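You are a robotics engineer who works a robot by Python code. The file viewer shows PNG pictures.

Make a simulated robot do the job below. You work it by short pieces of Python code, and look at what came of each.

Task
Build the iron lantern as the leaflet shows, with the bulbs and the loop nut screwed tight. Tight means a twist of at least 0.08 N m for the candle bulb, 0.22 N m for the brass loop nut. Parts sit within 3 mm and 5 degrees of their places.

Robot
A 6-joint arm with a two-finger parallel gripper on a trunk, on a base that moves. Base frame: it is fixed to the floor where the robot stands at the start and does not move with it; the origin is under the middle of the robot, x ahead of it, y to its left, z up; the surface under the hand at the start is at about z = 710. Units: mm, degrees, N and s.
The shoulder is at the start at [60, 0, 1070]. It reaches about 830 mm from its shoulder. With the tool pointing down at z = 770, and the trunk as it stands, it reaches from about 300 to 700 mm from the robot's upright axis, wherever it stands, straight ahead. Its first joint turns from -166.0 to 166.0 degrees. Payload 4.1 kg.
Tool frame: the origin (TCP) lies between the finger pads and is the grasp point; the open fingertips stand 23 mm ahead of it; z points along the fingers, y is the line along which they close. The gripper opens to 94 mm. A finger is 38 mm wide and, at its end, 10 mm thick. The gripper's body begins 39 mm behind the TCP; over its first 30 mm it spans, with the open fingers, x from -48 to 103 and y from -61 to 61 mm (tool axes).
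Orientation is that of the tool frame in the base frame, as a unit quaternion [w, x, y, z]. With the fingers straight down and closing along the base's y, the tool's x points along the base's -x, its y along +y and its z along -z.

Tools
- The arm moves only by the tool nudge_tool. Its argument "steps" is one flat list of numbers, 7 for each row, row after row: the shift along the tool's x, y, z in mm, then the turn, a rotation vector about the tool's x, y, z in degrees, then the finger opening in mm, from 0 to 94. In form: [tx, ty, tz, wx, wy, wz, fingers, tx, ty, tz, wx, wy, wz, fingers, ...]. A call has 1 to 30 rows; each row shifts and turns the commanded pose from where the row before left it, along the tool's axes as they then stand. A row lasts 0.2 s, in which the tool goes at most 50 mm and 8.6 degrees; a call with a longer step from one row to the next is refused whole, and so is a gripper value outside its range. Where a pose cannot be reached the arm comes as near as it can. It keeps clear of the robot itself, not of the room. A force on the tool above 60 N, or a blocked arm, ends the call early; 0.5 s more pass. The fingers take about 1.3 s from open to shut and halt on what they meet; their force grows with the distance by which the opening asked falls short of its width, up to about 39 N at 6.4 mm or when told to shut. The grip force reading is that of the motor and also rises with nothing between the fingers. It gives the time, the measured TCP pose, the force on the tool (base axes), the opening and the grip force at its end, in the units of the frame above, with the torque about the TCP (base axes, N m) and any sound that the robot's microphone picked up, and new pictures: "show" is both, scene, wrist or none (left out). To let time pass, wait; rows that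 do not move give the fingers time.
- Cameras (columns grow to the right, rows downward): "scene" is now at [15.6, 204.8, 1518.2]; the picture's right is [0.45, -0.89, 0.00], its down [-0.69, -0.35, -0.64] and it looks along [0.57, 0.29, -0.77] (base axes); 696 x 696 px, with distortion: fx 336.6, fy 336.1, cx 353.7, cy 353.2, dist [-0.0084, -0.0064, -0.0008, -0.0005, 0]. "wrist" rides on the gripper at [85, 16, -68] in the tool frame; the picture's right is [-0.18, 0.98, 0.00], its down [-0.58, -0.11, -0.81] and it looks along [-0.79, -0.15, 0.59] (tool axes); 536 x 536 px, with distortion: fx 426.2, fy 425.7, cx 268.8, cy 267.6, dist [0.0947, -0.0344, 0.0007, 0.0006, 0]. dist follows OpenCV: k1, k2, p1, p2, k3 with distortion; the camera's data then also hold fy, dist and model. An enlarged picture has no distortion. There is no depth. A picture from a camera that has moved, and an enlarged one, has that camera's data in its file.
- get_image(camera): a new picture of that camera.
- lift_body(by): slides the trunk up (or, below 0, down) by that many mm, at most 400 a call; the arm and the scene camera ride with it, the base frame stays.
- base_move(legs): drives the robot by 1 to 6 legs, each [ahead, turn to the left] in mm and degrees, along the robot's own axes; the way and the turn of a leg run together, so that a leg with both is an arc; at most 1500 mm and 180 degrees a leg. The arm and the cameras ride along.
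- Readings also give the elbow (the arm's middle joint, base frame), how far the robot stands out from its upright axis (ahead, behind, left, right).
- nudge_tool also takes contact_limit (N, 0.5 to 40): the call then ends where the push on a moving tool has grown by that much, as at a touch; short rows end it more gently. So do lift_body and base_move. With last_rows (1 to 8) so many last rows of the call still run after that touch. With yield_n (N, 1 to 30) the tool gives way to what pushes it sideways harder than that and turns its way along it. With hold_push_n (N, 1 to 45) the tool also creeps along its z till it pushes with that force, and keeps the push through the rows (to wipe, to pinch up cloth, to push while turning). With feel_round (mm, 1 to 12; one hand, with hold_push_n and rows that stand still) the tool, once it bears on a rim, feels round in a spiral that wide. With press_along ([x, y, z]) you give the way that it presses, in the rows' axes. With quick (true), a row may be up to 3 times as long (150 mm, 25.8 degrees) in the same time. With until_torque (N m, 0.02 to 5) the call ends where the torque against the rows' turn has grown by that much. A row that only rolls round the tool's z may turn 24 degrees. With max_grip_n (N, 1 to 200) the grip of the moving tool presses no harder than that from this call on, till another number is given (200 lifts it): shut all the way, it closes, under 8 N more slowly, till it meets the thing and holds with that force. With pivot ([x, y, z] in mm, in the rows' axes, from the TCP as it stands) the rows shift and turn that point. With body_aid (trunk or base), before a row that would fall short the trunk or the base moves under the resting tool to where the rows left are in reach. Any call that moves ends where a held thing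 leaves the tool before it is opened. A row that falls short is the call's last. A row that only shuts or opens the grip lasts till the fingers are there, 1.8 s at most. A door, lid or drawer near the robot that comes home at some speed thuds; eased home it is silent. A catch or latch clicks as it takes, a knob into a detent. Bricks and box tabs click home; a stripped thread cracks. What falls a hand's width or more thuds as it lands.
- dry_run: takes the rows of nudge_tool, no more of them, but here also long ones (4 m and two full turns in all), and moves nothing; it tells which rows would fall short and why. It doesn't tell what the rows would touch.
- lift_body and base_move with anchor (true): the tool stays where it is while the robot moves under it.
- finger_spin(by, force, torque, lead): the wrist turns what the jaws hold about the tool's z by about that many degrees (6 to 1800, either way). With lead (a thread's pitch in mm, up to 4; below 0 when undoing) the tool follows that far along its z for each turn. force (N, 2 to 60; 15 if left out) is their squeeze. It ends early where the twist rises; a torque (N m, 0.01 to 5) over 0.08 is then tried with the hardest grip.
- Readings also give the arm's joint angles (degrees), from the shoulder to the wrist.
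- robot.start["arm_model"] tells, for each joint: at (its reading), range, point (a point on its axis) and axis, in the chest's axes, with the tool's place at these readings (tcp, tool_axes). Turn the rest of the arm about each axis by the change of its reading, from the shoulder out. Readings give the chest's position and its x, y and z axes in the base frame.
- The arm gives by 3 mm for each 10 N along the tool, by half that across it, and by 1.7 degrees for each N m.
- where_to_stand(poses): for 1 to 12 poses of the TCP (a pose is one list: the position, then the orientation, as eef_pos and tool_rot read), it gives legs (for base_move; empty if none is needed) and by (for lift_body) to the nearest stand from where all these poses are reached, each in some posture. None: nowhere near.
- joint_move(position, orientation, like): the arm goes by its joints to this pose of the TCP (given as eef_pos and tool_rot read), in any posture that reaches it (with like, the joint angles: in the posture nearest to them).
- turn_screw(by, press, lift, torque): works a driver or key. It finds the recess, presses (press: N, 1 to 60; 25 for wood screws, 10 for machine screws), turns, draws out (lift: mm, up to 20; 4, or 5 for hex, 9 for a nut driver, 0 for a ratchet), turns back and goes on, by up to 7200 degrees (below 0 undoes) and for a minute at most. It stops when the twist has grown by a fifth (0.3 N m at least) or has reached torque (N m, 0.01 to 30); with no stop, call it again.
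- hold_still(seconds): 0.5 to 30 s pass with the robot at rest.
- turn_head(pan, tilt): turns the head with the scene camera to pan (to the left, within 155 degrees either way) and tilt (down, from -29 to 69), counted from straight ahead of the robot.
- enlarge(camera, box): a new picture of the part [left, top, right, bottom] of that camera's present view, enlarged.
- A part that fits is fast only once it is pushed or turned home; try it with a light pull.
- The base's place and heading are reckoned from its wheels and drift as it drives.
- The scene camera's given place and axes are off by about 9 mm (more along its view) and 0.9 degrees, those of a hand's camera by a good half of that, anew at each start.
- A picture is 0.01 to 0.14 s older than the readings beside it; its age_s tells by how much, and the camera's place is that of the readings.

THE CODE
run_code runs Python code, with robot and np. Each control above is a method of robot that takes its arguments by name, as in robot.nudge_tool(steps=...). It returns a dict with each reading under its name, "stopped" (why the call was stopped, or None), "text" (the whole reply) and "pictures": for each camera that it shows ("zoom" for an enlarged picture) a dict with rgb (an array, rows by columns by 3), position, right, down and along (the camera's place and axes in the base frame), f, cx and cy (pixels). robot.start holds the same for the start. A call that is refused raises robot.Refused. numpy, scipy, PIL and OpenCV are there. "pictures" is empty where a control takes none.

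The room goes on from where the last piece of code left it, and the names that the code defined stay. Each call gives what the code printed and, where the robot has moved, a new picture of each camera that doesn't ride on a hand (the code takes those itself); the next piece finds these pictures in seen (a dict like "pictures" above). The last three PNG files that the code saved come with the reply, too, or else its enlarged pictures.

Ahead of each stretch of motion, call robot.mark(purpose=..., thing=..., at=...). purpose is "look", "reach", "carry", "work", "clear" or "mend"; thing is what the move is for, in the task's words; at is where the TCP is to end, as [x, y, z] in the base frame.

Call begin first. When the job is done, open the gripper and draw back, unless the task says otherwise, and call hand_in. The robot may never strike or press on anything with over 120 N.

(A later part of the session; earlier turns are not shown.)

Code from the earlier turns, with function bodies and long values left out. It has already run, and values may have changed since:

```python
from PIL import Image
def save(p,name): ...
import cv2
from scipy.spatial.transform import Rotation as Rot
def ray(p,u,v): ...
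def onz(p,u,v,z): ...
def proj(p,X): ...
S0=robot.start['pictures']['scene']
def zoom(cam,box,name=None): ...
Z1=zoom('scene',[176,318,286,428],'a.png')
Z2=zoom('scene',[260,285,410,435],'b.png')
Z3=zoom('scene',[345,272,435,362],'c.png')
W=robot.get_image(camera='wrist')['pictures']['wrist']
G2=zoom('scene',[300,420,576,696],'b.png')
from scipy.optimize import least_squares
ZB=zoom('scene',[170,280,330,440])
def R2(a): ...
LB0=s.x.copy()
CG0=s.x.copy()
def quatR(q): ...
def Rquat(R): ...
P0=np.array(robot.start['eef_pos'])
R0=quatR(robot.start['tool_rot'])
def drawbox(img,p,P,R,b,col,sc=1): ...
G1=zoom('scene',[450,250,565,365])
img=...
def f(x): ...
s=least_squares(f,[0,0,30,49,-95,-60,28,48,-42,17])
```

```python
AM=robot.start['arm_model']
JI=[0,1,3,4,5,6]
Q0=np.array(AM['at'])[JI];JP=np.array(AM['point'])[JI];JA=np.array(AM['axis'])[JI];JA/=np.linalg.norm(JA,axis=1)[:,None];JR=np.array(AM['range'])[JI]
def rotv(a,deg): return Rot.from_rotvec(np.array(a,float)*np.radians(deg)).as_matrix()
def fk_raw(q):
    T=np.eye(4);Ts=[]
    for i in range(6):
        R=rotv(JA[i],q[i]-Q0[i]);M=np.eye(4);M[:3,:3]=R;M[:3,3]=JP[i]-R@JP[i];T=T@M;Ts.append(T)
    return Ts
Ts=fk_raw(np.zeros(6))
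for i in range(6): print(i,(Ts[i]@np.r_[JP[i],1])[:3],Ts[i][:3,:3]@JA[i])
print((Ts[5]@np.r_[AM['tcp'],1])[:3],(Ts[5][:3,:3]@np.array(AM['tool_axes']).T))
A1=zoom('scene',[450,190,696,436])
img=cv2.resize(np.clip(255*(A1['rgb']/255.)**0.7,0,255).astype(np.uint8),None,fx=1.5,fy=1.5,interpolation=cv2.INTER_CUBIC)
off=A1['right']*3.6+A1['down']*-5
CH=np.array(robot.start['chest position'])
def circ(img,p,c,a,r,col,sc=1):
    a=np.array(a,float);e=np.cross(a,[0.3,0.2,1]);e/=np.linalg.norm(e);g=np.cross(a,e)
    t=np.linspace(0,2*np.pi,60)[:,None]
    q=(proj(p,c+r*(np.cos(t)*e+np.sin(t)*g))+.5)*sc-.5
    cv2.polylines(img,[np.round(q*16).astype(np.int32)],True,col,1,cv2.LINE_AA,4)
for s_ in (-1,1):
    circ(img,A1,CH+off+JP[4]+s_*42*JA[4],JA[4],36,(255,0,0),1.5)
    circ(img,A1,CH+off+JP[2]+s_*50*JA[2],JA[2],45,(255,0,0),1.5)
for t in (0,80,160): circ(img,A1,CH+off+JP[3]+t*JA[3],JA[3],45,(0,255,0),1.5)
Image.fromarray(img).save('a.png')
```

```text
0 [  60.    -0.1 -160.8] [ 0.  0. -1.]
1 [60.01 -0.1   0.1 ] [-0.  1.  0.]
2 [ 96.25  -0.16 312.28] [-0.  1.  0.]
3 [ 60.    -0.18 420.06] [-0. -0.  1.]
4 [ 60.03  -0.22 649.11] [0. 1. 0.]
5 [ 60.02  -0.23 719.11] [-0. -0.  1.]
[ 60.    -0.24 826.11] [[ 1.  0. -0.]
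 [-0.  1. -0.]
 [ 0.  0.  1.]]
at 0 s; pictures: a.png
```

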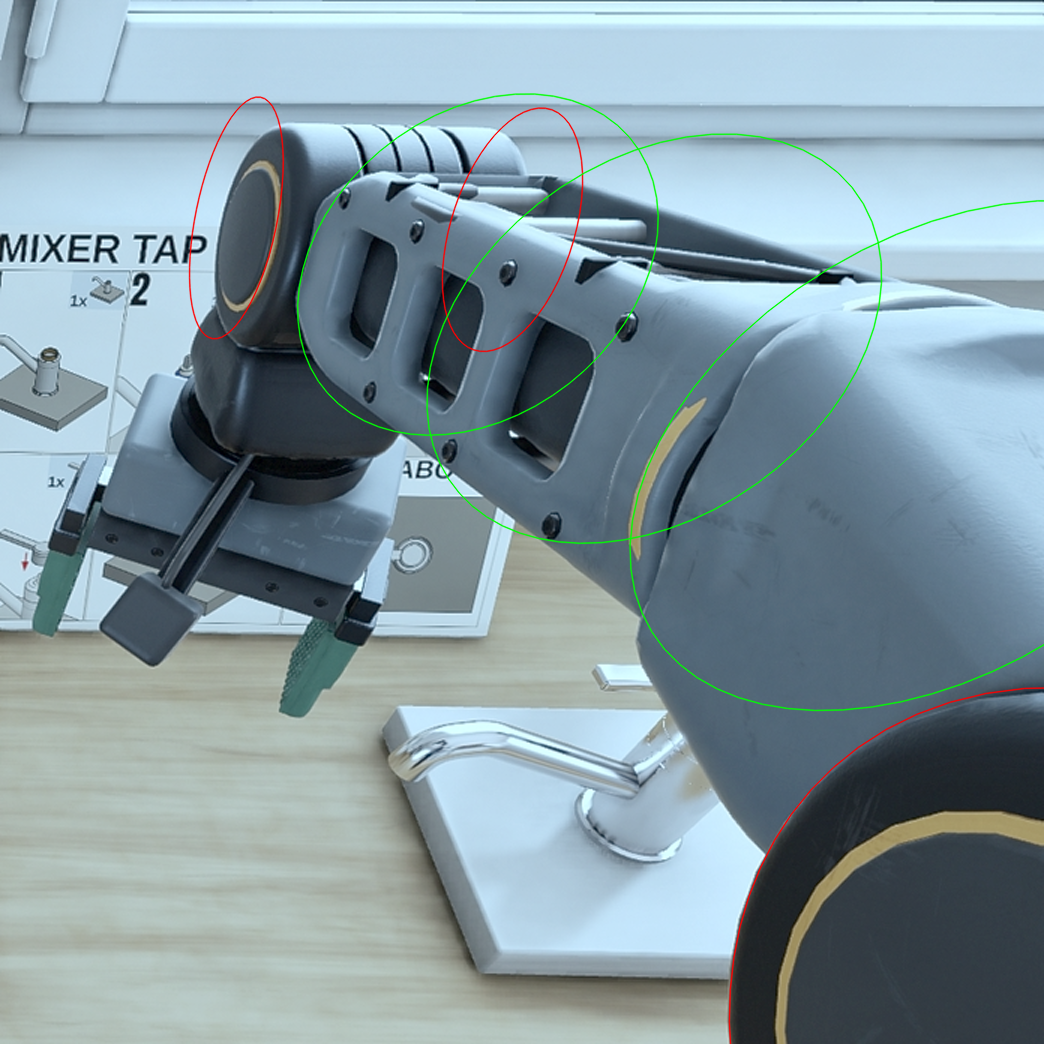

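```python
TA=25.3
def Rz(a): a=np.radians(a);c,s=np.cos(a),np.sin(a);return np.array([[c,-s,0],[s,c,0],[0,0,1.]])
def Ry(a): a=np.radians(a);c,s=np.cos(a),np.sin(a);return np.array([[c,0,s],[0,1,0],[-s,0,c]])
def Rx(a): a=np.radians(a);c,s=np.cos(a),np.sin(a);return np.array([[1,0,0],[0,c,-s],[0,s,c]])
def T2B(u,v,z=0): return Rz(TA)@np.array([u,v,z],float)
def B2T(p): return Rz(-TA)@np.array(p,float)
def toolR(yaw,tilt,roll=0): return Rz(yaw)@Ry(180-tilt)@Rz(roll)   # fingers lean toward yaw; camera below/behind
L1=np.hypot(36.25,312.2);a1=np.degrees(np.arctan2(36.25,312.2));L2=np.hypot(36.25,336.85);a2=-np.degrees(np.arctan2(36.25,336.85))
def ik(P,R,ch,hd):
    C=Rz(hd);Pc=C.T@(P-ch);Rc=C.T@R;Wr=Pc-177*Rc[:,2]-[60,0,0]
    az=np.degrees(np.arctan2(Wr[1],Wr[0]));r=np.hypot(*Wr[:2]);D=np.linalg.norm(Wr)
    if D>L1+L2-.5: return None,D
    e=np.degrees(np.arccos((D*D-L1*L1-L2*L2)/(2*L1*L2)))
    b=np.degrees(np.arccos((D*D+L1*L1-L2*L2)/(2*L1*D)))
    q2=np.degrees(np.arctan2(r,Wr[2]))-b-a1;q3=e+a1-a2
    M=(Rz(az)@Ry(q2+q3)).T@Rc
    q5=np.degrees(np.arccos(np.clip(M[2,2],-1,1)));q4=np.degrees(np.arctan2(M[1,2],M[0,2]));q6=np.degrees(np.arctan2(M[2,1],-M[2,0]))
    return np.array([-az,q2,q3,q4,q5,q6]),D
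def sdbox(X,lo,hi,r=0):
    lo=np.array(lo,float)+r;hi=np.array(hi,float)-r
    d=np.maximum(lo-X,X-hi);return np.linalg.norm(np.maximum(d,0),axis=1)+np.minimum(d.max(1),0)-r
def sdcap(X,a,b,r):
    t=np.clip((X-a)@(b-a)/((b-a)@(b-a)),0,1);return np.linalg.norm(X-a-t[:,None]*(b-a),axis=1)-r
CAMR=np.array([R0.T@W['right'],R0.T@W['down'],R0.T@W['along']]).T;CAMP=np.array([85,16,-68.])
def clear(P,R,g,env,ch,hd,detail=False):
    q,D=ik(P,R,ch,hd)
    X=env[:,:3];rad=env[:,3];Xt=(X-P)@R;o={}
    o['body']=sdbox(Xt,(-BXM,-48,-92),(33,48,-40),4)
    Xa=Xt.copy();Xa[:,1]=np.abs(Xa[:,1])
    o['finger']=np.minimum(sdbox(Xa,(-19,g/2,-39),(19,g/2+10,23),2),sdbox(Xa,(-22,g/2,-55),(22,g/2+14,3),2))
    o['flange']=sdbox(Xt,(-37,-37,-107),(37,37,-85),10)
    o['cam']=sdbox((Xt-CAMP)@CAMR,(-14,-14,-16),(14,14,6),2)
    o['bracket']=sdcap(Xt,np.array([35,6,-98.]),np.array([88,16,-80.]),8)
    if q is not None:
        S=ch+Rz(hd)@[60,0,0];A=Rz(hd-q[0]);E=S+A@Ry(q[1])@[36.25,0,312.2];R3=A@Ry(q[1]+q[2]);Wr=P-177*R[:,2]
        R5=R3@Rz(q[3])@Ry(q[4])
        o['wrist']=sdbox((X-Wr)@R5,(-33,-40,-32),(33,40,70),10)
        o['fore']=sdcap(X,Wr-230*R3[:,2],Wr-30*R3[:,2],40)
        o['elbow']=sdcap(X,E,Wr-230*R3[:,2],58)
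        o['upper']=sdcap(X,S,E,60)
    m={k:float((v-rad).min()) for k,v in o.items()}
    if detail: return m,q,D
    k=min(m,key=m.get);return m[k],k,q,D
BXM=33
def seg(a,b,r,step=6):
    a=np.array(a,float);b=np.array(b,float);n=max(2,int(np.linalg.norm(b-a)/step)+1)
    return np.c_[np.linspace(a,b,n),np.full(n,r)]
def cage_env(c,a,z0=710):
    C=[np.r_[np.array(c)+R2(a)@np.array(s)*99,z0+270] for s in((1,1),(1,-1),(-1,-1),(-1,1))];o=[]
    for i in range(4): o+=[seg(C[i],C[(i+1)%4],7),seg(C[i],np.r_[C[i][:2],z0+5],7),seg(C[i],np.r_[c,z0+323],5)]
    return np.vstack(o+[seg(np.r_[c,z0+320],np.r_[c,z0+322],16)])
def bulb_env(c,zb): return np.array([[c[0],c[1],zb+h,r] for h,r in((10,12),(20,16),(30,17.5),(42,16),(55,12),(68,8),(79,3))])
def sleeve_env(c,zb): return seg(np.r_[c,zb],np.r_[c,zb+80],13.5)
LC=LB0[:2].copy();LA=LB0[2]
SOCKA={'back':0,'left':90,'front':180,'right':-90}
def sock(n): return LC+R2(LA+SOCKA[n])@[57.2,0]
SL=[onz(Z3,*px,802)[:2] for px in [(235,435),(233,304),(232,184),(230,73)]]
BU=[onz(Z3,*px,812)[:2] for px in [(438,419),(427,288),(417,167),(409,57)]]
print([B2T(np.r_[x,0])[:2] for x in SL+BU+[LC,CG0[:2]]])
CAGE=cage_env(CG0[:2],CG0[2]);ROD=seg(np.r_[LC,740],np.r_[LC,1060],6.5,4)
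WALL=np.array([np.r_[T2B(1055+20,v,z),20] for v in range(-50,260,15) for z in range(720,1000,15)])
def jm(q): return -99 if q is None else float(np.min(np.minimum(q-JR[:,0],JR[:,1]-q)))
for vr in (130,160,190):
  for zc in (1040,1100):
    ch=T2B(218,vr,zc);print('stand',vr,zc)
    for kind,L in (('s',SL),('b',BU)):
        for i in range(4):
            env=np.vstack([CAGE,WALL]+([sleeve_env(c,714) for c in SL[i+1:]]+[bulb_env(c,730) for c in BU] if kind=='s' else [bulb_env(c,730) for c in BU[i+1:]]))
            out=[]
            for th in (10,20,25,30,35,40,45):
                best=None
                for yw in range(-20,61,5):
                    c,k,q,D=clear(np.r_[L[i],795 if kind=='s' else 773],toolR(TA+yw,th),55,env,ch,TA)
                    if D<645 and jm(q)>3 and (best is None or c>best[0]): best=(c,yw,k,D)
                out.append(f"{th}:"+(f"{best[0]:.0f}{best[2][:2]}@{best[1]}({best[3]:.0f})" if best else '-'))
            print(' ',kind,i,' '.join(out))
```

```text
[array([788.97, 132.49]), array([861.09, 132.21]), array([933.29, 131.58]), array([1006.02,  131.41]), array([789.73,  56.39]), array([861.64,  56.08]), array([934.28,  55.71]), array([1006.26,   54.87]), array([632.08, 528.93]), array([614.68, 259.05])]
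stand 130 1040
  s 0 10:18fi@45(495) 20:17bo@40(473) 25:15bo@35(459) 30:14bo@35(451) 35:13bo@35(443) 40:13bo@30(430) 45:13bo@30(424)
  s 1 10:22fi@10(557) 20:21fi@10(529) 25:19fi@15(518) 30:18fi@15(506) 35:18fi@15(496) 40:18fi@15(486) 45:18fi@15(478)
  s 2 10:22fi@0(629) 20:22fi@0(600) 25:22fi@0(587) 30:22fi@0(574) 35:21fi@5(563) 40:19fi@10(554) 45:18fi@10(546)
  s 3 10:- 20:- 25:- 30:- 35:17up@5(635) 40:18fo@0(624) 45:17fi@5(615)
  b 0 10:40fi@0(495) 20:37fi@0(468) 25:36fi@0(456) 30:36fi@0(444) 35:35fi@0(434) 40:32fi@5(428) 45:29fi@10(424)
  b 1 10:41fi@0(565) 20:38fi@0(538) 25:37fi@0(525) 30:36fi@0(513) 35:36fi@0(503) 40:36fi@0(493) 45:36fi@0(486)
  b 2 10:27up@0(637) 20:37fi@0(609) 25:36fi@0(596) 30:35fi@0(584) 35:35fi@0(573) 40:35fi@0(563) 45:35fi@0(555)
  b 3 10:- 20:- 25:- 30:- 35:8up@0(643) 40:20up@0(633) 45:20fi@0(624)
stand 130 1100
  s 0 10:18fi@45(507) 20:17bo@40(486) 25:15bo@35(474) 30:14bo@35(466) 35:13bo@35(460) 40:13bo@30(449) 45:13bo@30(445)
  s 1 10:22fi@10(568) 20:21fi@10(542) 25:19fo@10(530) 30:18fi@15(521) 35:18fi@15(511) 40:18fi@15(503) 45:18fi@15(497)
  s 2 10:22fi@0(638) 20:22fi@0(611) 25:22fi@0(598) 30:22fi@-5(587) 35:22fi@0(576) 40:20fi@5(568) 45:18fi@10(562)
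  s 3 10:- 20:- 25:- 30:- 35:- 40:20fo@0(637) 45:17fi@5(630)
  b 0 10:40fi@0(510) 20:37fi@0(485) 25:36fi@0(473) 30:36fi@0(463) 35:32fi@5(457) 40:28fi@10(453) 45:25fi@15(452)
  b 1 10:41fi@0(578) 20:38fi@0(552) 25:37fi@0(540) 30:36fi@0(530) 35:36fi@0(521) 40:36fi@0(513) 45:32fi@5(509)
  b 2 10:- 20:37fi@0(621) 25:36fi@0(609) 30:35fi@0(598) 35:35fi@0(589) 40:35fi@0(580) 45:35fi@0(573)
  b 3 10:- 20:- 25:- 30:- 35:- 40:- 45:20fi@0(640)
stand 160 1040
  s 0 10:18fi@45(497) 20:17bo@40(476) 25:15bo@35(463) 30:14bo@35(455) 35:13bo@35(448) 40:13bo@30(435) 45:13bo@30(430)
  s 1 10:22fi@10(558) 20:20fo@10(531) 25:19fi@15(520) 30:18fi@15(509) 35:18fi@15(498) 40:18fi@15(489) 45:18fi@15(481)
  s 2 10:22fi@0(629) 20:22fi@0(601) 25:22fi@0(587) 30:22fo@0(575) 35:20fo@5(564) 40:19fi@10(556) 45:17fo@10(548)
  s 3 10:- 20:- 25:- 30:- 35:10up@5(636) 40:17el@5(626) 45:15fo@5(616)
  b 0 10:40fi@0(501) 20:37fi@0(474) 25:36fi@0(462) 30:36fi@0(450) 35:35fi@0(440) 40:35fi@0(432) 45:32fi@5(428)
  b 1 10:41fi@0(570) 20:38fi@0(543) 25:37fi@0(530) 30:36fi@0(519) 35:36fi@0(508) 40:36fi@0(499) 45:36fi@0(491)
  b 2 10:13up@-5(641) 20:37fi@0(613) 25:36fi@0(600) 30:35fi@0(588) 35:35fi@0(578) 40:35fi@0(568) 45:35fi@0(560)
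  b 3 10:- 20:- 25:- 30:- 35:- 40:5up@-5(636) 45:14up@-5(627)
stand 160 1100
  s 0 10:18fi@45(509) 20:17bo@40(489) 25:15bo@35(478) 30:14bo@35(471) 35:13bo@35(465) 40:13bo@30(454) 45:13bo@30(450)
  s 1 10:22fi@10(569) 20:21fi@10(543) 25:19fi@15(533) 30:18fi@15(523) 35:18fi@15(514) 40:18fi@15(506) 45:18fi@15(500)
  s 2 10:22fi@0(639) 20:22fi@0(611) 25:22fi@0(599) 30:22fi@-5(587) 35:21fi@5(578) 40:19fi@10(571) 45:18fi@10(564)
  s 3 10:- 20:- 25:- 30:- 35:- 40:18fi@5(639) 45:17fi@5(631)
  b 0 10:40fi@0(515) 20:37fi@0(490) 25:36fi@0(479) 30:36fi@0(469) 35:35fi@0(461) 40:32fi@5(456) 45:29fi@10(455)
  b 1 10:41fi@0(583) 20:38fi@0(557) 25:37fi@0(545) 30:36fi@0(535) 35:36fi@0(526) 40:36fi@0(518) 45:36fi@0(512)
  b 2 10:- 20:37fi@0(626) 25:36fi@0(614) 30:35fi@0(603) 35:35fi@0(593) 40:35fi@0(585) 45:35fi@0(578)
  b 3 10:- 20:- 25:- 30:- 35:- 40:- 45:19up@0(645)
stand 190 1040
  s 0 10:18fi@45(501) 20:17bo@40(481) 25:15bo@35(468) 30:14bo@35(461) 35:13bo@35(454) 40:13bo@30(442) 45:13bo@30(437)
  s 1 10:22fi@10(561) 20:19fi@15(536) 25:18fi@30(534) 30:18fi@30(525) 35:17fi@30(517) 40:17fi@25(504) 45:17fi@20(491)
  s 2 10:22fi@0(631) 20:22fi@0(603) 25:22fi@0(590) 30:22fi@5(578) 35:19fi@10(569) 40:18fi@15(563) 45:17fi@15(555)
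  s 3 10:- 20:- 25:- 30:- 35:1up@0(637) 40:11el@10(630) 45:13el@10(622)
  b 0 10:40fi@0(508) 20:37fi@0(481) 25:36fi@0(469) 30:36fi@0(458) 35:35fi@0(448) 40:35fi@0(440) 45:35fi@0(433)
  b 1 10:41fi@0(576) 20:38fi@0(549) 25:37fi@0(537) 30:36fi@0(525) 35:36fi@0(515) 40:36fi@0(506) 45:36fi@0(498)
  b 2 10:- 20:37fi@0(619) 25:36fi@0(606) 30:35fi@0(594) 35:35fi@0(584) 40:35fi@0(574) 45:35fi@0(566)
  b 3 10:- 20:- 25:- 30:- 35:- 40:-8up@-5(641) 45:3up@-5(632)
stand 190 1100
  s 0 10:18fi@45(513) 20:17bo@40(494) 25:15bo@35(483) 30:14bo@35(476) 35:13bo@35(471) 40:13bo@30(460) 45:13bo@30(457)
  s 1 10:22fi@10(572) 20:21fi@10(546) 25:19fi@15(536) 30:18fi@15(526) 35:18fi@15(518) 40:18fi@15(510) 45:18fi@15(504)
  s 2 10:22fi@0(641) 20:22fi@0(613) 25:22fi@0(601) 30:22fi@-5(589) 35:21fi@5(581) 40:19fi@10(574) 45:17fi@15(571)
  s 3 10:- 20:- 25:- 30:- 35:- 40:12el@5(641) 45:14fi@10(636)
  b 0 10:40fi@0(522) 20:37fi@0(497) 25:36fi@0(486) 30:36fi@0(477) 35:35fi@0(468) 40:35fi@0(461) 45:32fi@5(460)
  b 1 10:41fi@0(589) 20:38fi@0(563) 25:37fi@0(552) 30:36fi@0(542) 35:36fi@0(532) 40:36fi@0(525) 45:36fi@0(519)
  b 2 10:- 20:37fi@0(631) 25:36fi@0(620) 30:35fi@0(609) 35:35fi@0(599) 40:35fi@0(591) 45:35fi@0(584)
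  b 3 10:- 20:- 25:- 30:- 35:- 40:- 45:-
at 0 s; pictures: none, as the robot has not moved
```

```python
def ranges(ok,xs):
    o=[];s=None
    for x,k in zip(xs,ok):
        if k and s is None: s=x
        if k: e=x
        if not k and s is not None: o.append((s,e));s=None
    if s is not None:o.append((s,e))
    return o
SOCKS=np.vstack([sleeve_env(sock(n),767) for n in SOCKA])
for vr,zc in ((150,1070),(150,1140),(170,1100)):
    ch=T2B(218,vr,zc);print('stand',vr,zc)
    for n in SOCKA:
      for kind in 'bs':
        env=np.vstack([CAGE,ROD]+([SOCKS]+[bulb_env(sock(m),856) for m in SOCKA if m!=n] if kind=='b' else [sleeve_env(sock(m),767) for m in SOCKA if m!=n]))
        out=[]
        for th in (0,10,15,20,25,30,35,45):
            xs=list(range(SOCKA[n]+180-150,SOCKA[n]+180+151,5));ok=[]
            for yw in xs:
                c,k,q,D=clear(np.r_[sock(n),899 if kind=='b' else 848],toolR(TA+yw,th),46 if kind=='b' else 36,env,ch,TA)
                ok.append(c>7 and D<645 and jm(q)>3)
            sh=360 if n in('front','left') else 0
            out.append(f"{th}:{[(a-sh,b-sh) for a,b in ranges(ok,xs)]}")
        print(' ',n,kind,' '.join(out))
```

```text
stand 150 1070
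  back b 0:[] 10:[(135, 210)] 15:[(130, 205)] 20:[(125, 205)] 25:[(115, 205)] 30:[(110, 205)] 35:[(105, 185)] 45:[(105, 170)]
  back s 0:[] 10:[(135, 190)] 15:[(130, 200)] 20:[(125, 205)] 25:[(115, 205)] 30:[(110, 195)] 35:[(105, 180)] 45:[(125, 165)]
  left b 0:[] 10:[(-115, -45)] 15:[(-115, -40)] 20:[(-115, -35)] 25:[(-115, -25)] 30:[(-105, -20)] 35:[(-90, -15)] 45:[(-75, -15)]
  left s 0:[] 10:[(-90, -45)] 15:[(-100, -40)] 20:[(-105, -35)] 25:[(-110, -25)] 30:[(-100, -20)] 35:[(-85, -15)] 45:[(-70, -10)]
  front b 0:[] 10:[(-45, 45)] 15:[(-50, 50)] 20:[(-55, 55)] 25:[(-65, 65)] 30:[(-70, 70)] 35:[(-75, 45), (55, 75)] 45:[(-75, 40), (60, 75)]
  front s 0:[] 10:[(-45, 45)] 15:[(-50, 50)] 20:[(-55, 55)] 25:[(-65, 65)] 30:[(-70, 45), (60, 70)] 35:[(-75, 45), (60, 75)] 45:[(-80, 35)]
  right b 0:[] 10:[(45, 80)] 15:[(40, 115)] 20:[(35, 115)] 25:[(25, 115), (150, 155)] 30:[(20, 65), (150, 160)] 35:[(15, 35), (50, 60), (150, 165)] 45:[(15, 30), (150, 165)]
  right s 0:[] 10:[(45, 120)] 15:[(40, 115)] 20:[(35, 115)] 25:[(25, 50), (150, 155)] 30:[(20, 35), (50, 50), (150, 160)] 35:[(15, 35), (155, 165)] 45:[(10, 25), (160, 170)]
stand 150 1140
  back b 0:[] 10:[(135, 205)] 15:[(130, 205)] 20:[(125, 205)] 25:[(115, 205)] 30:[(110, 195)] 35:[(105, 180)] 45:[(105, 160)]
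  back s 0:[] 10:[(135, 195)] 15:[(130, 205)] 20:[(125, 205)] 25:[(115, 205)] 30:[(110, 180)] 35:[(105, 170)] 45:[(125, 155)]
  left b 0:[] 10:[(-115, -45)] 15:[(-115, -40)] 20:[(-145, -145), (-115, -35)] 25:[(-115, -25)] 30:[(-95, -20)] 35:[(-80, -15)] 45:[(-65, -15)]
  left s 0:[] 10:[(-95, -45)] 15:[(-105, -40)] 20:[(-110, -35)] 25:[(-105, -25)] 30:[(-85, -20)] 35:[(-75, -15)] 45:[(-60, -10)]
  front b 0:[] 10:[(-45, 45)] 15:[(-50, 50)] 20:[(-55, 55)] 25:[(-65, 65)] 30:[(-70, 45), (60, 70)] 35:[(-75, 40), (60, 75)] 45:[(-75, 30), (70, 75)]
  front s 0:[] 10:[(-45, 45)] 15:[(-50, 50)] 20:[(-55, 55)] 25:[(-65, 45), (60, 65)] 30:[(-70, 40), (60, 70)] 35:[(-75, 35), (65, 75)] 45:[(-80, 25)]
  right b 0:[] 10:[(45, 80)] 15:[(40, 115)] 20:[(35, 115)] 25:[(25, 115), (150, 155)] 30:[(20, 35), (50, 70), (150, 160)] 35:[(15, 30), (50, 65), (150, 165)] 45:[(15, 20), (150, 165)]
  right s 0:[] 10:[(45, 120)] 15:[(40, 115)] 20:[(35, 75), (110, 115)] 25:[(25, 35), (50, 60), (150, 155)] 30:[(20, 30), (150, 160)] 35:[(15, 25), (155, 165)] 45:[(10, 10), (160, 170)]
stand 170 1100
  back b 0:[] 10:[(135, 205)] 15:[(130, 205)] 20:[(125, 205)] 25:[(115, 205), (240, 245)] 30:[(110, 205)] 35:[(105, 200)] 45:[(105, 175)]
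  back s 0:[] 10:[(135, 190)] 15:[(130, 200)] 20:[(125, 205)] 25:[(115, 205)] 30:[(110, 205)] 35:[(105, 190)] 45:[(125, 170)]
  left b 0:[] 10:[(-115, -45)] 15:[(-115, -40)] 20:[(-145, -145), (-115, -35)] 25:[(-155, -145), (-115, -25)] 30:[(-115, -20)] 35:[(-110, -15)] 45:[(-85, -15)]
  left s 0:[] 10:[(-100, -45)] 15:[(-110, -40)] 20:[(-115, -35)] 25:[(-115, -25)] 30:[(-115, -20)] 35:[(-100, -15)] 45:[(-75, -10)]
  front b 0:[] 10:[(-45, 45)] 15:[(-50, 50)] 20:[(-55, 55)] 25:[(-65, 65)] 30:[(-70, 45), (55, 70)] 35:[(-75, 40), (60, 75)] 45:[(-75, 35), (65, 75)]
  front s 0:[] 10:[(-45, 45)] 15:[(-50, 50)] 20:[(-55, 55)] 25:[(-65, 45), (55, 65)] 30:[(-70, 40), (60, 70)] 35:[(-75, 40), (65, 75)] 45:[(-80, 25)]
  right b 0:[] 10:[(45, 80)] 15:[(40, 115)] 20:[(35, 115)] 25:[(25, 115), (150, 155)] 30:[(20, 35), (45, 65), (150, 160)] 35:[(15, 30), (50, 65), (150, 165)] 45:[(15, 25), (150, 165)]
  right s 0:[] 10:[(45, 120)] 15:[(40, 115)] 20:[(35, 80), (110, 115)] 25:[(25, 35), (45, 55), (150, 155)] 30:[(20, 30), (150, 160)] 35:[(15, 30), (155, 165)] 45:[(10, 15), (160, 170)]
at 0 s; pictures: none, as the robot has not moved
```

```python
robot.mark(purpose='look',thing='floor beside the base',at=[467,166,1095])
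r=robot.turn_head(pan=95,tilt=69);print(r['text'])
H1=r['pictures']['scene'];print(H1['position'])
```

```text
t: 1.8
eef_pos: [467.0, 166.4, 1094.9]
tool_rot: [0.0, 0.0, 1.0, 0.0]
wrist_force: [0.4, 0.4, -0.7]
ft_torque: [0.0, 0.0, 0.0]
grip_width: 93.9
gripper_force: 0.0
joint angles: [-22.3, 14.4, 0.0, 97.2, 0.0, 68.3, 22.3]
elbow: [162.6, 43.2, 1364.3]
trunk travel left (down, up): [-500.0, 90.0]
robot x, y, heading: [0.8, -2.1, 0.2]
stands out: [515.0, 255.0, 268.0, 268.0]
chest position: [-0.7, 1.0, 1070.0]
chest axes: [[1.0, 0.0, 0.0], [0.0, 1.0, -0.0001], [0.0, 0.0001, 1.0]]
head pan, tilt: [95.1, 68.7]
[ -65.4  226.9 1494.9]
at 2 s; pictures: scene
```

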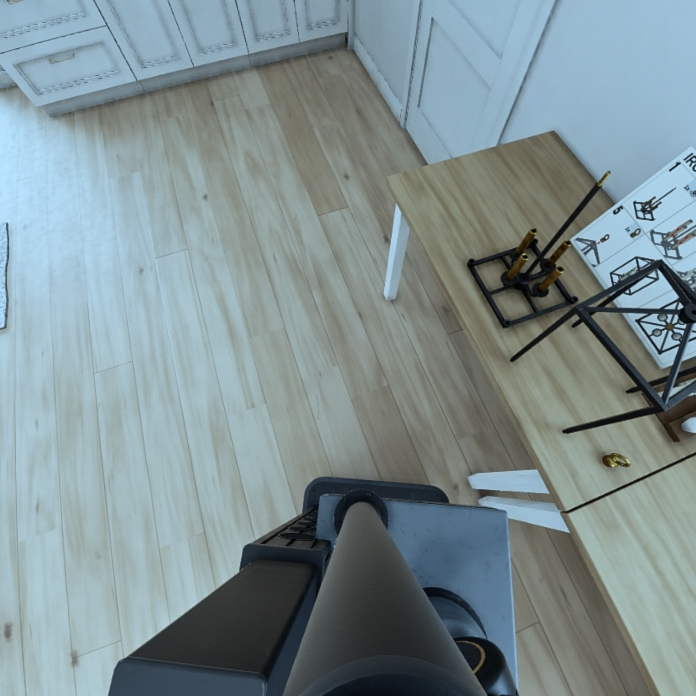

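```python
H2=zoom('scene',[290,400,590,700],'a.png')
for z in (0,60,100,150,200,250):
    print(z,'rear',onz(H1,303,497,z),'left',onz(H1,380,481,z),'front',onz(H1,449,499,z))
for z in (850,900): print('deck',onz(H1,507,511,z),onz(H1,320,494,z))
print('legs',B2T(onz(H1,468,476,0)),B2T(onz(H1,473,488,0)),B2T(onz(H1,478,501,0)),B2T(onz(H1,385,296,0)))
print('edge',B2T(onz(H1,564,513,710)),B2T(onz(H1,387,178,710)))
```

```text
Traceback (most recent call last):
  File "code12", line 1, in <module>
    H2=zoom('scene',[290,400,590,700],'a.png')
  File "code3", line 24, in zoom
    p=robot.enlarge(camera=cam,box=[int(x) for x in box])['pictures']['zoom']
      ~~~~~~~~~~~~~^^^^^^^^^^^^^^^^^^^^^^^^^^^^^^^^^^^^^^
Refused: 700 is not a number from 0 to 696
at 2 s; pictures: none, as the robot has not moved
```

```python
H2=zoom('scene',[290,390,590,690],'a.png')
for z in (0,60,100,150,200,250):
    print(z,'rear',onz(H1,303,497,z),'left',onz(H1,380,481,z),'front',onz(H1,449,499,z))
for z in (850,900): print('deck',onz(H1,507,511,z),onz(H1,320,494,z))
print('legs',B2T(onz(H1,468,476,0)),B2T(onz(H1,473,488,0)),B2T(onz(H1,478,501,0)),B2T(onz(H1,385,296,0)))
print('edge',B2T(onz(H1,564,513,710)),B2T(onz(H1,387,178,710)))
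```

```text
0 rear [-267.57  157.91    0.  ] left [ 42.67 247.16   0.  ] front [328.2  202.34   0.  ]
60 rear [-259.46  160.68   60.  ] left [ 38.33 246.35  60.  ] front [312.4  203.32  60.  ]
100 rear [-254.05  162.52  100.  ] left [ 35.44 245.81 100.  ] front [301.87 203.98 100.  ]
150 rear [-247.29  164.83  150.  ] left [ 31.82 245.13 150.  ] front [288.7 204.8 150. ]
200 rear [-240.52  167.14  200.  ] left [ 28.21 244.45 200.  ] front [275.54 205.62 200.  ]
250 rear [-233.76  169.45  250.  ] left [ 24.59 243.77 250.  ] front [262.37 206.44 250.  ]
deck [205.47 205.28 850.  ] [-123.32  204.69  850.  ]
deck [184.47 206.96 900.  ] [-118.83  206.42  900.  ]
legs [496.9   95.18   0.  ] [494.86  45.87   0.  ] [491.12  -5.71   0.  ] [ 497.68 1018.2     0.  ]
edge [436.99  21.72 710.  ] [ 447.   1039.24  710.  ]
at 2 s; pictures: a.png
```

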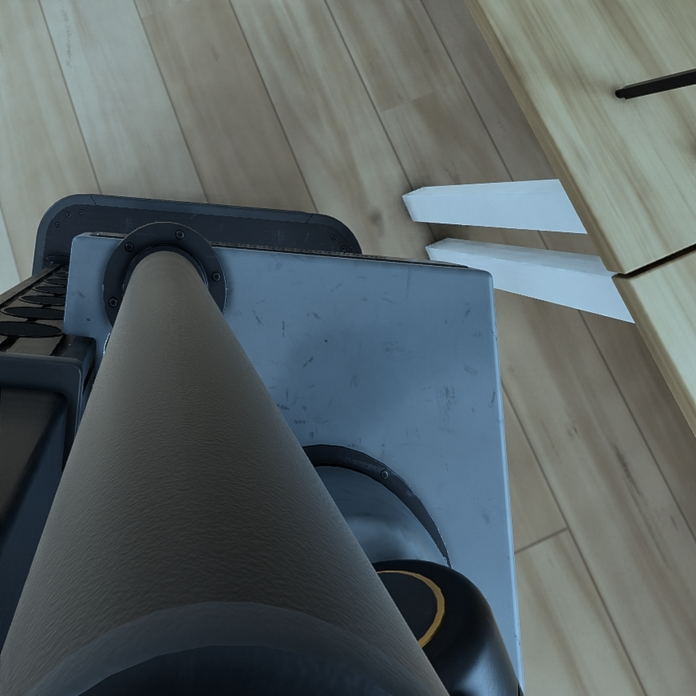

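```python
H3=zoom('scene',[462,215,582,335],'a.png')
H4=zoom('scene',[520,150,640,270],'b.png')
H5=zoom('scene',[495,335,695,535],'c.png')
```

```text
at 2 s; pictures: a.png, b.png, c.png
```

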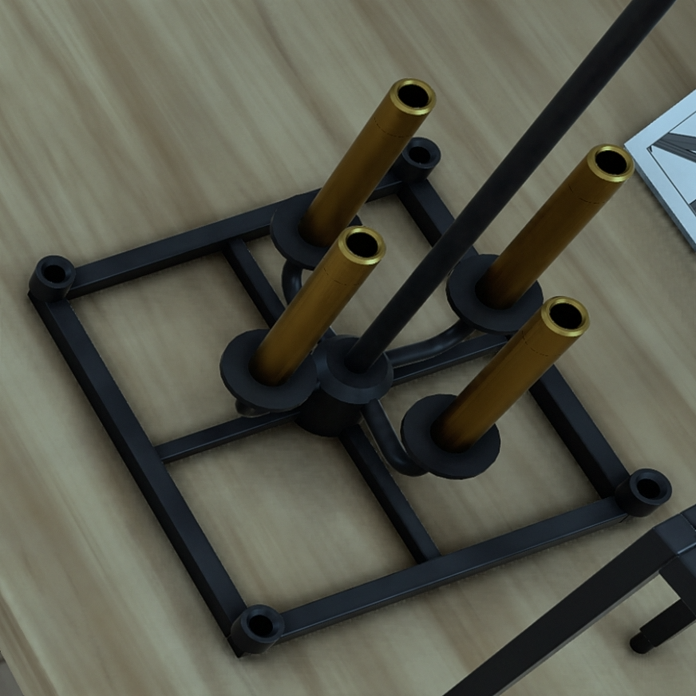

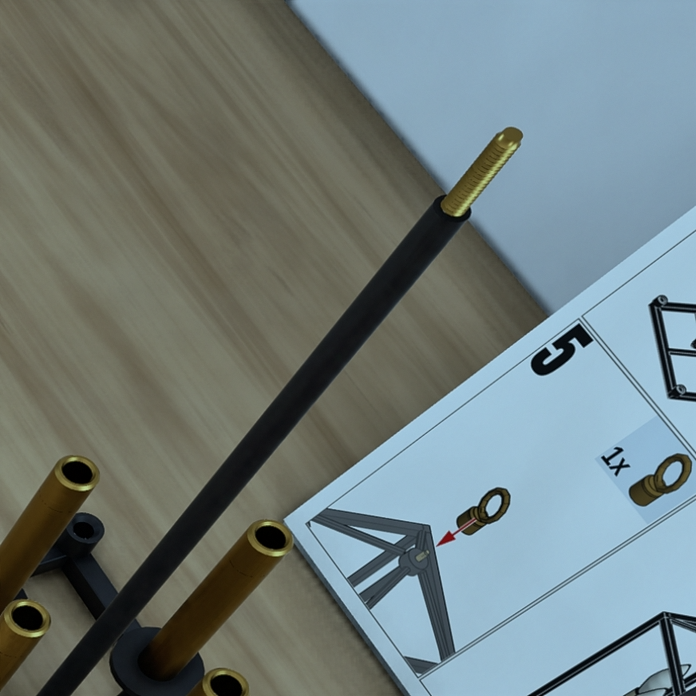

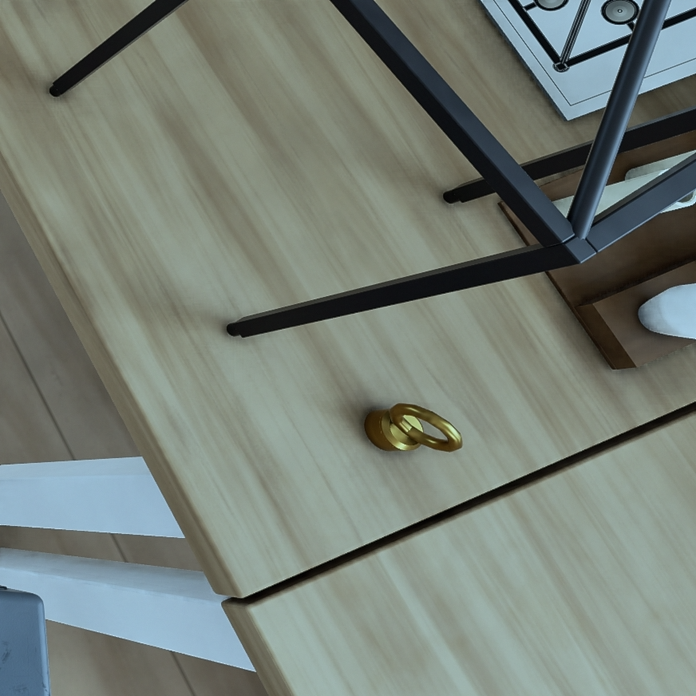

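```python
def corr(p,e):
    M=np.array([p['right'],p['down'],p['along']]).T
    U,_,Vt=np.linalg.svd(M);M=U@Vt
    M2=M@Rot.from_rotvec(np.radians(e[:3])).as_matrix()
    o=dict(p);o['right'],o['down'],o['along']=M2.T;o['position']=np.array(p['position'])+M@np.array(e[3:6]);return o
def f(x):
    e=x[:6];cx,cy,a,h,r,zs,zc,zr,zt,zd,zT,gx,gy,ga,zf,zh,fx=x[6:23];pts=x[23:].reshape(-1,2)
    res=[];c=np.array([cx,cy]);R=R2(a)
    P=lambda u,v,z:np.r_[c+R@np.array([u,v]),z]
    Gc=lambda u,v,z:np.r_[np.array([gx,gy])+R2(ga)@np.array([u,v]),z]
    obs=[(Z1,[(P(-h,h,zc),(86,600)),(P(-h,-h,zc),(550,610)),(P(h,h,zc),(225,235)),(P(r,0,zs),(326,131)),(P(0,r,zs),(148,234)),(P(-r,0,zs),(246,352)),(P(0,-r,zs),(428,240)),(P(-r,0,zd),(315,476)),(P(0,-r,zd),(481,366))],1.5),
         (ZB,[(P(0,0,zr),(104,95)),(P(0,0,zt),(84,52))],1.5),
         (H3,[(P(-h,h,zc),(55,272)),(P(-h,-h,zc),(261,625)),(P(h,h,zc),(421,154)),(P(h,-h,zc),(649,488)),(P(r,0,zs),(611,162)),(P(0,r,zs),(414,96)),(P(-r,0,zs),(362,244)),(P(0,-r,zs),(566,316)),(P(-r,0,zd),(268,369)),(P(0,-r,zd),(451,435)),(P(r,0,zd),(495,293))],1.5),
         (H4,[(P(0,0,zr),(453,208)),(P(0,0,zt),(512,135))],1.5),
         (Z2,[(Gc(-h,h,zT+1),(167,671)),(Gc(-h,-h,zT+1),(512,636)),(Gc(h,-h,zT+1),(472,363)),(Gc(-h,h,zf),(73,380)),(Gc(-h,-h,zf),(526,337)),(Gc(h,-h,zf),(472,39)),(Gc(h,h,zf),(89,70)),(Gc(0,0,zh),(280,104))],1.5),
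         (H5,[(Gc(-h,h,zT+1),(55,92)),(Gc(-h,-h,zT+1),(233,330)),(Gc(h,-h,zT+1),(450,197)),(Gc(-h,-h,zf),(581,249)),(np.r_[pts[0],zT],(567,122)),(np.r_[pts[1],zT],(612,368))],1.5),
         (H3,[(Gc(-h,h,zT+1),(641,644))],1.5),
         (Z3,[(np.r_[pts[0],zT],(87,491)),(np.r_[pts[1],zT],(477,653))],3),
         (G1,[(P0+R0@[fx,47,23],(115/1.5,817/1.5)),(P0+R0@[fx,-47,23],(610/1.5,985/1.5))],4)]
    for p,l,sg in obs:
        pc=corr(p,e)
        res+=list(((proj(pc,[X for X,_ in l])-np.array([q for _,q in l]))/sg).ravel())
    res+=list(e[:3]/0.8)+list(e[3:]/[5,5,9])+[(zT-710)/3,(fx-17)/1.5]
    return res
x0=np.r_[np.zeros(6),LB0,710,CG0[:3],985,1043,17,600,480,675,353]
s=least_squares(f,x0);sd=np.sqrt(np.diag(np.linalg.inv(s.jac.T@s.jac)))
for n,v,d in zip('rx ry rz tx ty tz cx cy a h r zs zc zr zt zd zT gx gy ga zf zh fx'.split(),s.x,sd): print(n,round(v,2),round(d,2))
print(np.sqrt(np.mean(s.fun**2)),np.abs(s.fun).max())
ES=s.x[:6].copy();X1=s.x.copy()
a_,b_=onz(corr(S0,ES),38,445,710),onz(corr(G2,ES),690,96,710);print('edge dir',np.degrees(np.arctan2(*(a_-b_)[[1,0]]))-90)
print('legs',B2T(onz(corr(G2,ES),213,224,0)),B2T(onz(corr(G2,ES),240,224,0)),B2T(onz(corr(H2,ES),403,195,0)),B2T(onz(corr(H2,ES),413,221,0)))
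print('edge',B2T(onz(corr(H5,ES),232,585,710)),B2T(onz(corr(G2,ES),300,90,710)))
for z in (100,200,300): print(z,'rear',onz(corr(H2,ES),36,240,z),'left',onz(corr(H2,ES),200,201,z),'front',onz(corr(H2,ES),362,252,z))
print([B2T(onz(corr(Z3,ES),*px,802))[:2] for px in [(235,435),(233,304),(232,184),(230,73)]],[B2T(onz(corr(Z3,ES),*px,812))[:2] for px in [(438,419),(409,57)]],B2T(np.r_[s.x[6:8],0]),B2T(np.r_[s.x[17:19],0]))
```

```text
rx -0.38 0.07
ry 2.2 0.1
rz 3.25 0.12
tx -27.86 1.08
ty -11.36 1.44
tz 11.25 1.87
cx 406.12 3.3
cy 808.74 3.09
a 21.46 0.18
h 101.89 0.49
r 63.07 0.38
zs 785.3 3.25
zc 649.28 3.76
zr 985.19 2.59
zt 1014.86 2.5
zd 688.06 3.63
zT 712.6 2.98
gx 494.81 2.75
gy 514.02 1.67
ga 22.18 0.19
zf 942.4 2.4
zh 1005.13 2.41
fx 18.78 1.4
22.385352608883462 155.596152616468
edge dir 21.309649291709235
legs [481.9   67.27   0.  ] [479.87  20.56   0.  ] [480.84  67.52   0.  ] [474.38  21.03   0.  ]
edge [415.47  19.51 710.  ] [433.77  31.06 710.  ]
100 rear [-261.08  179.3   100.  ] left [ 17.84 247.27 100.  ] front [293.09 172.09 100.  ]
200 rear [-249.08  183.6   200.  ] left [  9.75 246.67 200.  ] front [265.18 176.91 200.  ]
300 rear [-237.08  187.9   300.  ] left [  1.67 246.08 300.  ] front [237.27 181.73 300.  ]
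[array([788.44, 119.57]), array([859.18, 114.49]), array([929.88, 109.07]), array([1001.02,  104.07])] [array([783.58,  44.35]), array([995.44,  28.64])] [712.79 557.61   0.  ] [667.02 253.25   0.  ]
at 2 s; pictures: none, as the robot has not moved
```

```python
import inspect
def f(x,show=False):
    e=x[:6];cx,cy,a,h,r,zs,zc,zr,zt,zd,zT,gx,gy,ga,zf,zh,fx=x[6:23];pts=x[23:].reshape(-1,2)
    res=[];c=np.array([cx,cy]);R=R2(a)
    P=lambda u,v,z:np.r_[c+R@np.array([u,v]),z]
    Gc=lambda u,v,z:np.r_[np.array([gx,gy])+R2(ga)@np.array([u,v]),z]
    obs=[(Z1,[(P(-h,h,zc),(86,600)),(P(-h,-h,zc),(550,610)),(P(h,h,zc),(225,235)),(P(r,0,zs),(326,131)),(P(0,r,zs),(148,234)),(P(-r,0,zs),(246,352)),(P(0,-r,zs),(428,240)),(P(-r,0,zd),(315,476)),(P(0,-r,zd),(481,366))],1.5),
         (ZB,[(P(0,0,zr),(104,95)),(P(0,0,zt),(84,52))],1.5),
         (H3,[(P(-h,h,zc),(55,272)),(P(-h,-h,zc),(261,625)),(P(h,h,zc),(421,154)),(P(h,-h,zc),(649,488)),(P(r,0,zs),(611,162)),(P(0,r,zs),(414,96)),(P(-r,0,zs),(362,244)),(P(0,-r,zs),(566,316)),(P(-r,0,zd),(268,369)),(P(0,-r,zd),(451,435)),(P(r,0,zd),(495,293))],1.5),
         (H4,[(P(0,0,zr),(453,208)),(P(0,0,zt),(512,135))],1.5),
         (Z2,[(Gc(-h,h,zT+1),(167,671)),(Gc(-h,-h,zT+1),(512,636)),(Gc(h,-h,zT+1),(472,363)),(Gc(-h,h,zf),(73,380)),(Gc(-h,-h,zf),(526,337)),(Gc(h,-h,zf),(472,39)),(Gc(h,h,zf),(89,70)),(Gc(0,0,zh),(280,104))],1.5),
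         (H5,[(Gc(-h,h,zT+1),(55,92)),(Gc(-h,-h,zT+1),(233,330)),(Gc(h,-h,zT+1),(450,197)),(Gc(-h,-h,zf),(581,249)),(np.r_[pts[0],zT],(567,122)),(np.r_[pts[1],zT],(612,368))],1.5),
         (H3,[(Gc(h,h,zT+1),(641,644))],1.5),
         (Z3,[(np.r_[pts[0],zT],(87,491)),(np.r_[pts[1],zT],(477,653))],3),
         (G1,[(P0+R0@[fx,47,23],(115/1.5,817/1.5)),(P0+R0@[fx,-47,23],(610/1.5,985/1.5))],4)]
    for p,l,sg in obs:
        pc=corr(p,e);d=proj(pc,[X for X,_ in l])-np.array([q for _,q in l])
        if show: print(d.ravel().round(1))
        res+=list((d/sg).ravel())
    res+=list(e[:3]/0.8)+list(e[3:]/[5,5,9])+[(zT-710)/3,(fx-17)/1.5]
    return res
s=least_squares(f,x0);sd=np.sqrt(np.diag(np.linalg.inv(s.jac.T@s.jac)));f(s.x,True)
print([(n,float(round(v,2)),float(round(d,2))) for n,v,d in zip('rx ry rz tx ty tz cx cy a h r zs zc zr zt zd zT gx gy ga zf zh fx'.split(),s.x,sd)])
print(np.sqrt(np.mean(s.fun**2)),np.abs(s.fun).max())
ES=s.x[:6].copy();X1=s.x.copy()
a_,b_=onz(corr(S0,ES),38,445,710),onz(corr(G2,ES),690,96,710);print('edge dir',np.degrees(np.arctan2(*(a_-b_)[[1,0]]))-90)
print('legs',B2T(onz(corr(G2,ES),213,224,0)),B2T(onz(corr(G2,ES),240,224,0)),B2T(onz(corr(H2,ES),403,195,0)),B2T(onz(corr(H2,ES),413,221,0)))
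print('edge',B2T(onz(corr(H5,ES),232,585,710)),B2T(onz(corr(G2,ES),300,90,710)))
for z in (100,200,300): print(z,'rear',onz(corr(H2,ES),36,240,z),'left',onz(corr(H2,ES),200,201,z),'front',onz(corr(H2,ES),362,252,z))
print([B2T(onz(corr(Z3,ES),*px,802))[:2] for px in [(235,435),(233,304),(232,184),(230,73)]],[B2T(onz(corr(Z3,ES),*px,812))[:2] for px in [(438,419),(409,57)]],B2T(np.r_[s.x[6:8],0]),B2T(np.r_[s.x[17:19],0]))
```

```text
[ 0.1  0.4 -1.4  1.8  1.2  0.6 -0.3 -0.1  0.   0.4 -0.3  0.5 -0.7 -0.3  1.4 -0.8  0.8  0.3]
[ 0.4 -0.9 -1.3 -0.2]
[ 0.5  0.6  0.6 -0.7 -0.1 -0.6  0.7 -0.8  0.3  0.1 -0.6 -0.3  0.2  0.5 -0.1 -0.3  1.   0.3  0.1  0.4  0.5  0. ]
[-0.7 -0.2 -0.3  0.3]
[-0.4 -0.9 -0.3 -1.2 -1.4 -0.1 -0.7 -0.6  1.7  0.8  1.2  0.  -0.9 -0.   0.1 -0. ]
[ 0.3 -0.6  0.1  0.  -0.2  0.6 -0.2  0.1 -0.9 -0.1  0.4  0.9]
[-0.8  0.7]
[ 1.6 -2.1 -2.7  0.2]
[ 3.4  0.4 -3.4 -3.3]
[('rx', -0.54, 0.07), ('ry', -0.56, 0.1), ('rz', 0.5, 0.11), ('tx', -4.72, 1.03), ('ty', -1.37, 1.4), ('tz', -16.35, 1.85), ('cx', 330.23, 2.68), ('cy', 761.46, 2.99), ('a', 24.79, 0.17), ('h', 99.91, 0.48), ('r', 57.95, 0.35), ('zs', 857.74, 3.03), ('zc', 730.57, 3.5), ('zr', 1043.93, 2.44), ('zt', 1071.21, 2.36), ('zd', 767.99, 3.37), ('zT', 709.54, 2.99), ('gx', 430.3, 2.37), ('gy', 504.12, 1.64), ('ga', 32.79, 0.18), ('zf', 989.92, 2.28), ('zh', 1048.32, 2.3), ('fx', 18.13, 1.41)]
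0.522654659630522 1.8167883042507111
edge dir 25.026696395166496
legs [464.87  77.86   0.  ] [465.92  30.75   0.  ] [468.75  79.5    0.  ] [465.11  32.45   0.  ]
edge [428.06  21.16 710.  ] [423.28  32.18 710.  ]
100 rear [-274.09  142.53  100.  ] left [  4.98 229.29 100.  ] front [286.31 170.77 100.  ]
200 rear [-259.6   148.15  200.  ] left [ -0.31 228.77 200.  ] front [261.08 174.39 200.  ]
300 rear [-245.11  153.77  300.  ] left [ -5.61 228.24 300.  ] front [235.84 178.01 300.  ]
[array([778.21, 145.57]), array([850.19, 145.29]), array([922.11, 144.66]), array([994.41, 144.5 ])] [array([778.16,  68.84]), array([993.53,  67.55])] [623.97 547.29   0.  ] [604.47 271.87   0.  ]
at 2 s; pictures: none, as the robot has not moved
```

```python
LC=X1[6:8].copy();LA=X1[8];GC=X1[17:19].copy();GA=X1[19]
def cage_env(c,a,z0=710):
    C=[np.r_[np.array(c)+R2(a)@np.array(s)*100,z0+275] for s in((1,1),(1,-1),(-1,-1),(-1,1))];o=[]
    for i in range(4): o+=[seg(C[i],C[(i+1)%4],7),seg(C[i],np.r_[C[i][:2],z0+5],7),seg(C[i],np.r_[c,z0+330],5)]
    return np.vstack(o+[seg(np.r_[c,z0+326],np.r_[c,z0+328],17)])
CAGE=cage_env(GC,GA);ROD=seg(np.r_[LC,740],np.r_[LC,1066],6.5,4)
LEGS=np.array([T2B(465,v,100) for v in list(range(32,80,4))+list(range(-62,-12,4))])
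def simdrive(legs,st=(0.8,-2.1,0.2)):
    x,y,h=st;o=[]
    for a,t in legs:
        for i in range(60):
            h+=t/120;x+=a/60*np.cos(np.radians(h));y+=a/60*np.sin(np.radians(h));h+=t/120
            b=np.array([x,y,0]);C=Rz(h)
            c,k,q,D=clear(b+C@P0,C@R0,94,np.vstack([CAGE,ROD]),b+[0,0,1070],h)
            o.append((c,sdbox((LEGS-b)@C,(-257,-268,-500),(257,268,500),30).min(),(sdbox((CAGE[:,:3]-b)@C,(-130,-205,780),(200,205,920))-7).min()))
    return B2T([x,y,0]),h-TA,np.min(o,0)
def arc_to(u,v,hf,st=(0.8,-2.1,0.2)):
    d=T2B(u,v)[:2]-st[:2];cd=np.degrees(np.arctan2(d[1],d[0]));hf+=TA;h0=2*cd-hf;t=hf-h0
    return [[0,h0-st[2]],[np.linalg.norm(d)*np.radians(abs(t))/2/np.sin(np.radians(abs(t))/2),t]]
for tgt in ((207,178,-8),(202,174,-4),(195,170,0)):
    lg=arc_to(*tgt);print(lg,simdrive(lg))
```

```text
[[0, np.float64(115.14619749688308)], [np.float64(311.2104454750168), np.float64(-98.04619749688308)]] (array([207.01, 178.01,   0.  ]), np.float64(-8.000000000000146), array([30.09, 12.68, 51.89]))
[[0, np.float64(111.25900695688412)], [np.float64(298.01637473716227), np.float64(-90.15900695688413)]] (array([202.01, 174.01,   0.  ]), np.float64(-3.9999999999995275), array([32.12, 12.19, 69.74]))
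[[0, np.float64(107.95655500907182)], [np.float64(284.45317819231065), np.float64(-82.85655500907183)]] (array([195., 170.,   0.]), np.float64(-2.7355895326763857e-13), array([33.8 ,  9.29, 90.28]))
at 2 s; pictures: none, as the robot has not moved
```

```python
lg=[[float(a),float(t)] for a,t in arc_to(195,179,-8)];print(lg,simdrive(lg))
end=T2B(195,179)+Rz(TA-8)@P0
robot.mark(purpose='reach',thing='candle sleeve',at=[float(x) for x in end])
r=robot.turn_head(pan=8,tilt=56)
HA=r['pictures']['scene']
HA1=zoom('scene',[*(proj(HA,P0)[0]-[60,75]),*(proj(HA,P0)[0]+[60,45])],'a.png')
c_=proj(HA,np.r_[LC,790])[0];HA2=zoom('scene',[*(c_-62),*(c_+62)],'b.png')
r=robot.base_move(legs=lg);print(r['text'])
```

```text
[[0.0, 118.8601047259161], [304.8660075645159, -101.76010472591611]] (array([195.01, 179.01,   0.  ]), -7.999999999999968, array([24.7, 24.7, 63.8]))
t: 13.3
eef_pos: [500.1, 549.0, 1096.3]
tool_rot: [0.0, -0.158, 0.987, 0.0]
wrist_force: [-0.1, 0.7, -0.4]
ft_torque: [-0.01, 0.0, 0.0]
grip_width: 93.9
gripper_force: 0.1
joint angles: [-22.3, 14.5, 0.0, 97.2, 0.0, 68.3, 22.3]
elbow: [253.0, 337.1, 1365.3]
trunk travel left (down, up): [-500.0, 90.0]
robot x, y, heading: [111.3, 241.8, 18.2]
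stands out: [515.0, 260.0, 287.0, 268.0]
chest position: [109.2, 243.7, 1071.1]
chest axes: [[0.95, 0.3123, -0.0001], [-0.3123, 0.95, -0.0002], [0.0, 0.0002, 1.0]]
head pan, tilt: [8.1, 56.0]
cut short: leg 2
at 13 s; pictures: scene, a.png, b.png
```

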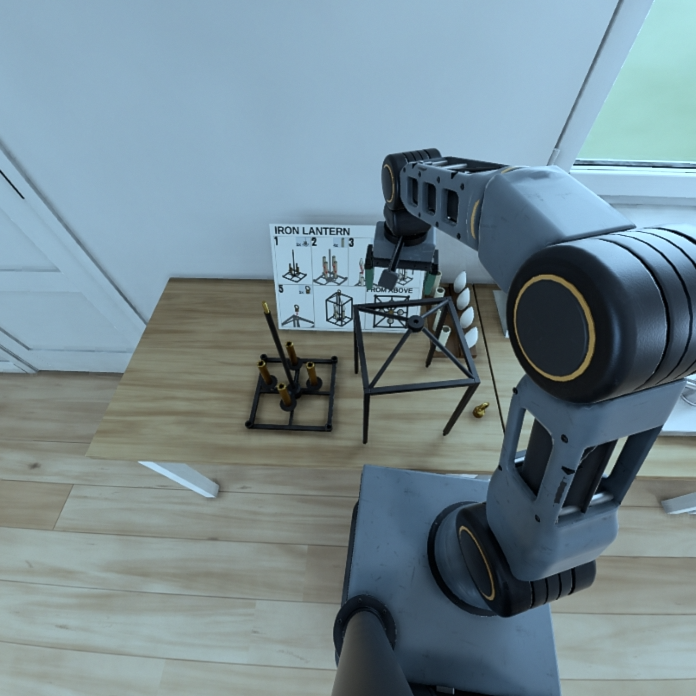

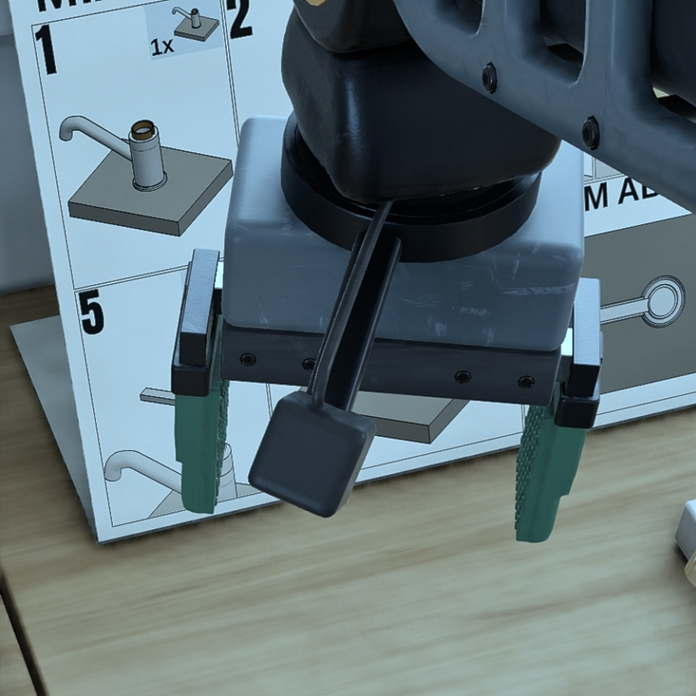

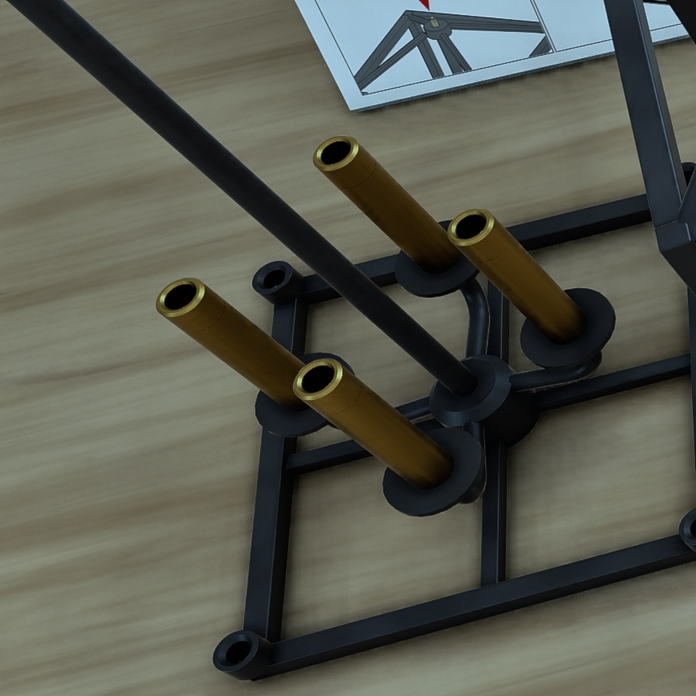

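```python
print(r['stopped'],[k for k in r.keys()])
ST=r
S1=seen['scene']
K1=zoom('scene',[236,334,346,444],'a.png')
K2=zoom('scene',[342,290,502,450],'b.png')
K3=zoom('scene',[405,265,505,365],'c.png')
K4=zoom('scene',[236,290,346,400])
K5=zoom('scene',[345,200,455,310])
```

```text
None ['stopped', 'text', 't', 'eef_pos', 'tool_rot', 'wrist_force', 'ft_torque', 'grip_width', 'gripper_force', 'joint angles', 'elbow', 'trunk travel left (down, up)', 'robot x, y, heading', 'stands out', 'chest position', 'chest axes', 'head pan, tilt', 'cut short', 'pictures']
at 13 s; pictures: a.png, b.png, c.png
```

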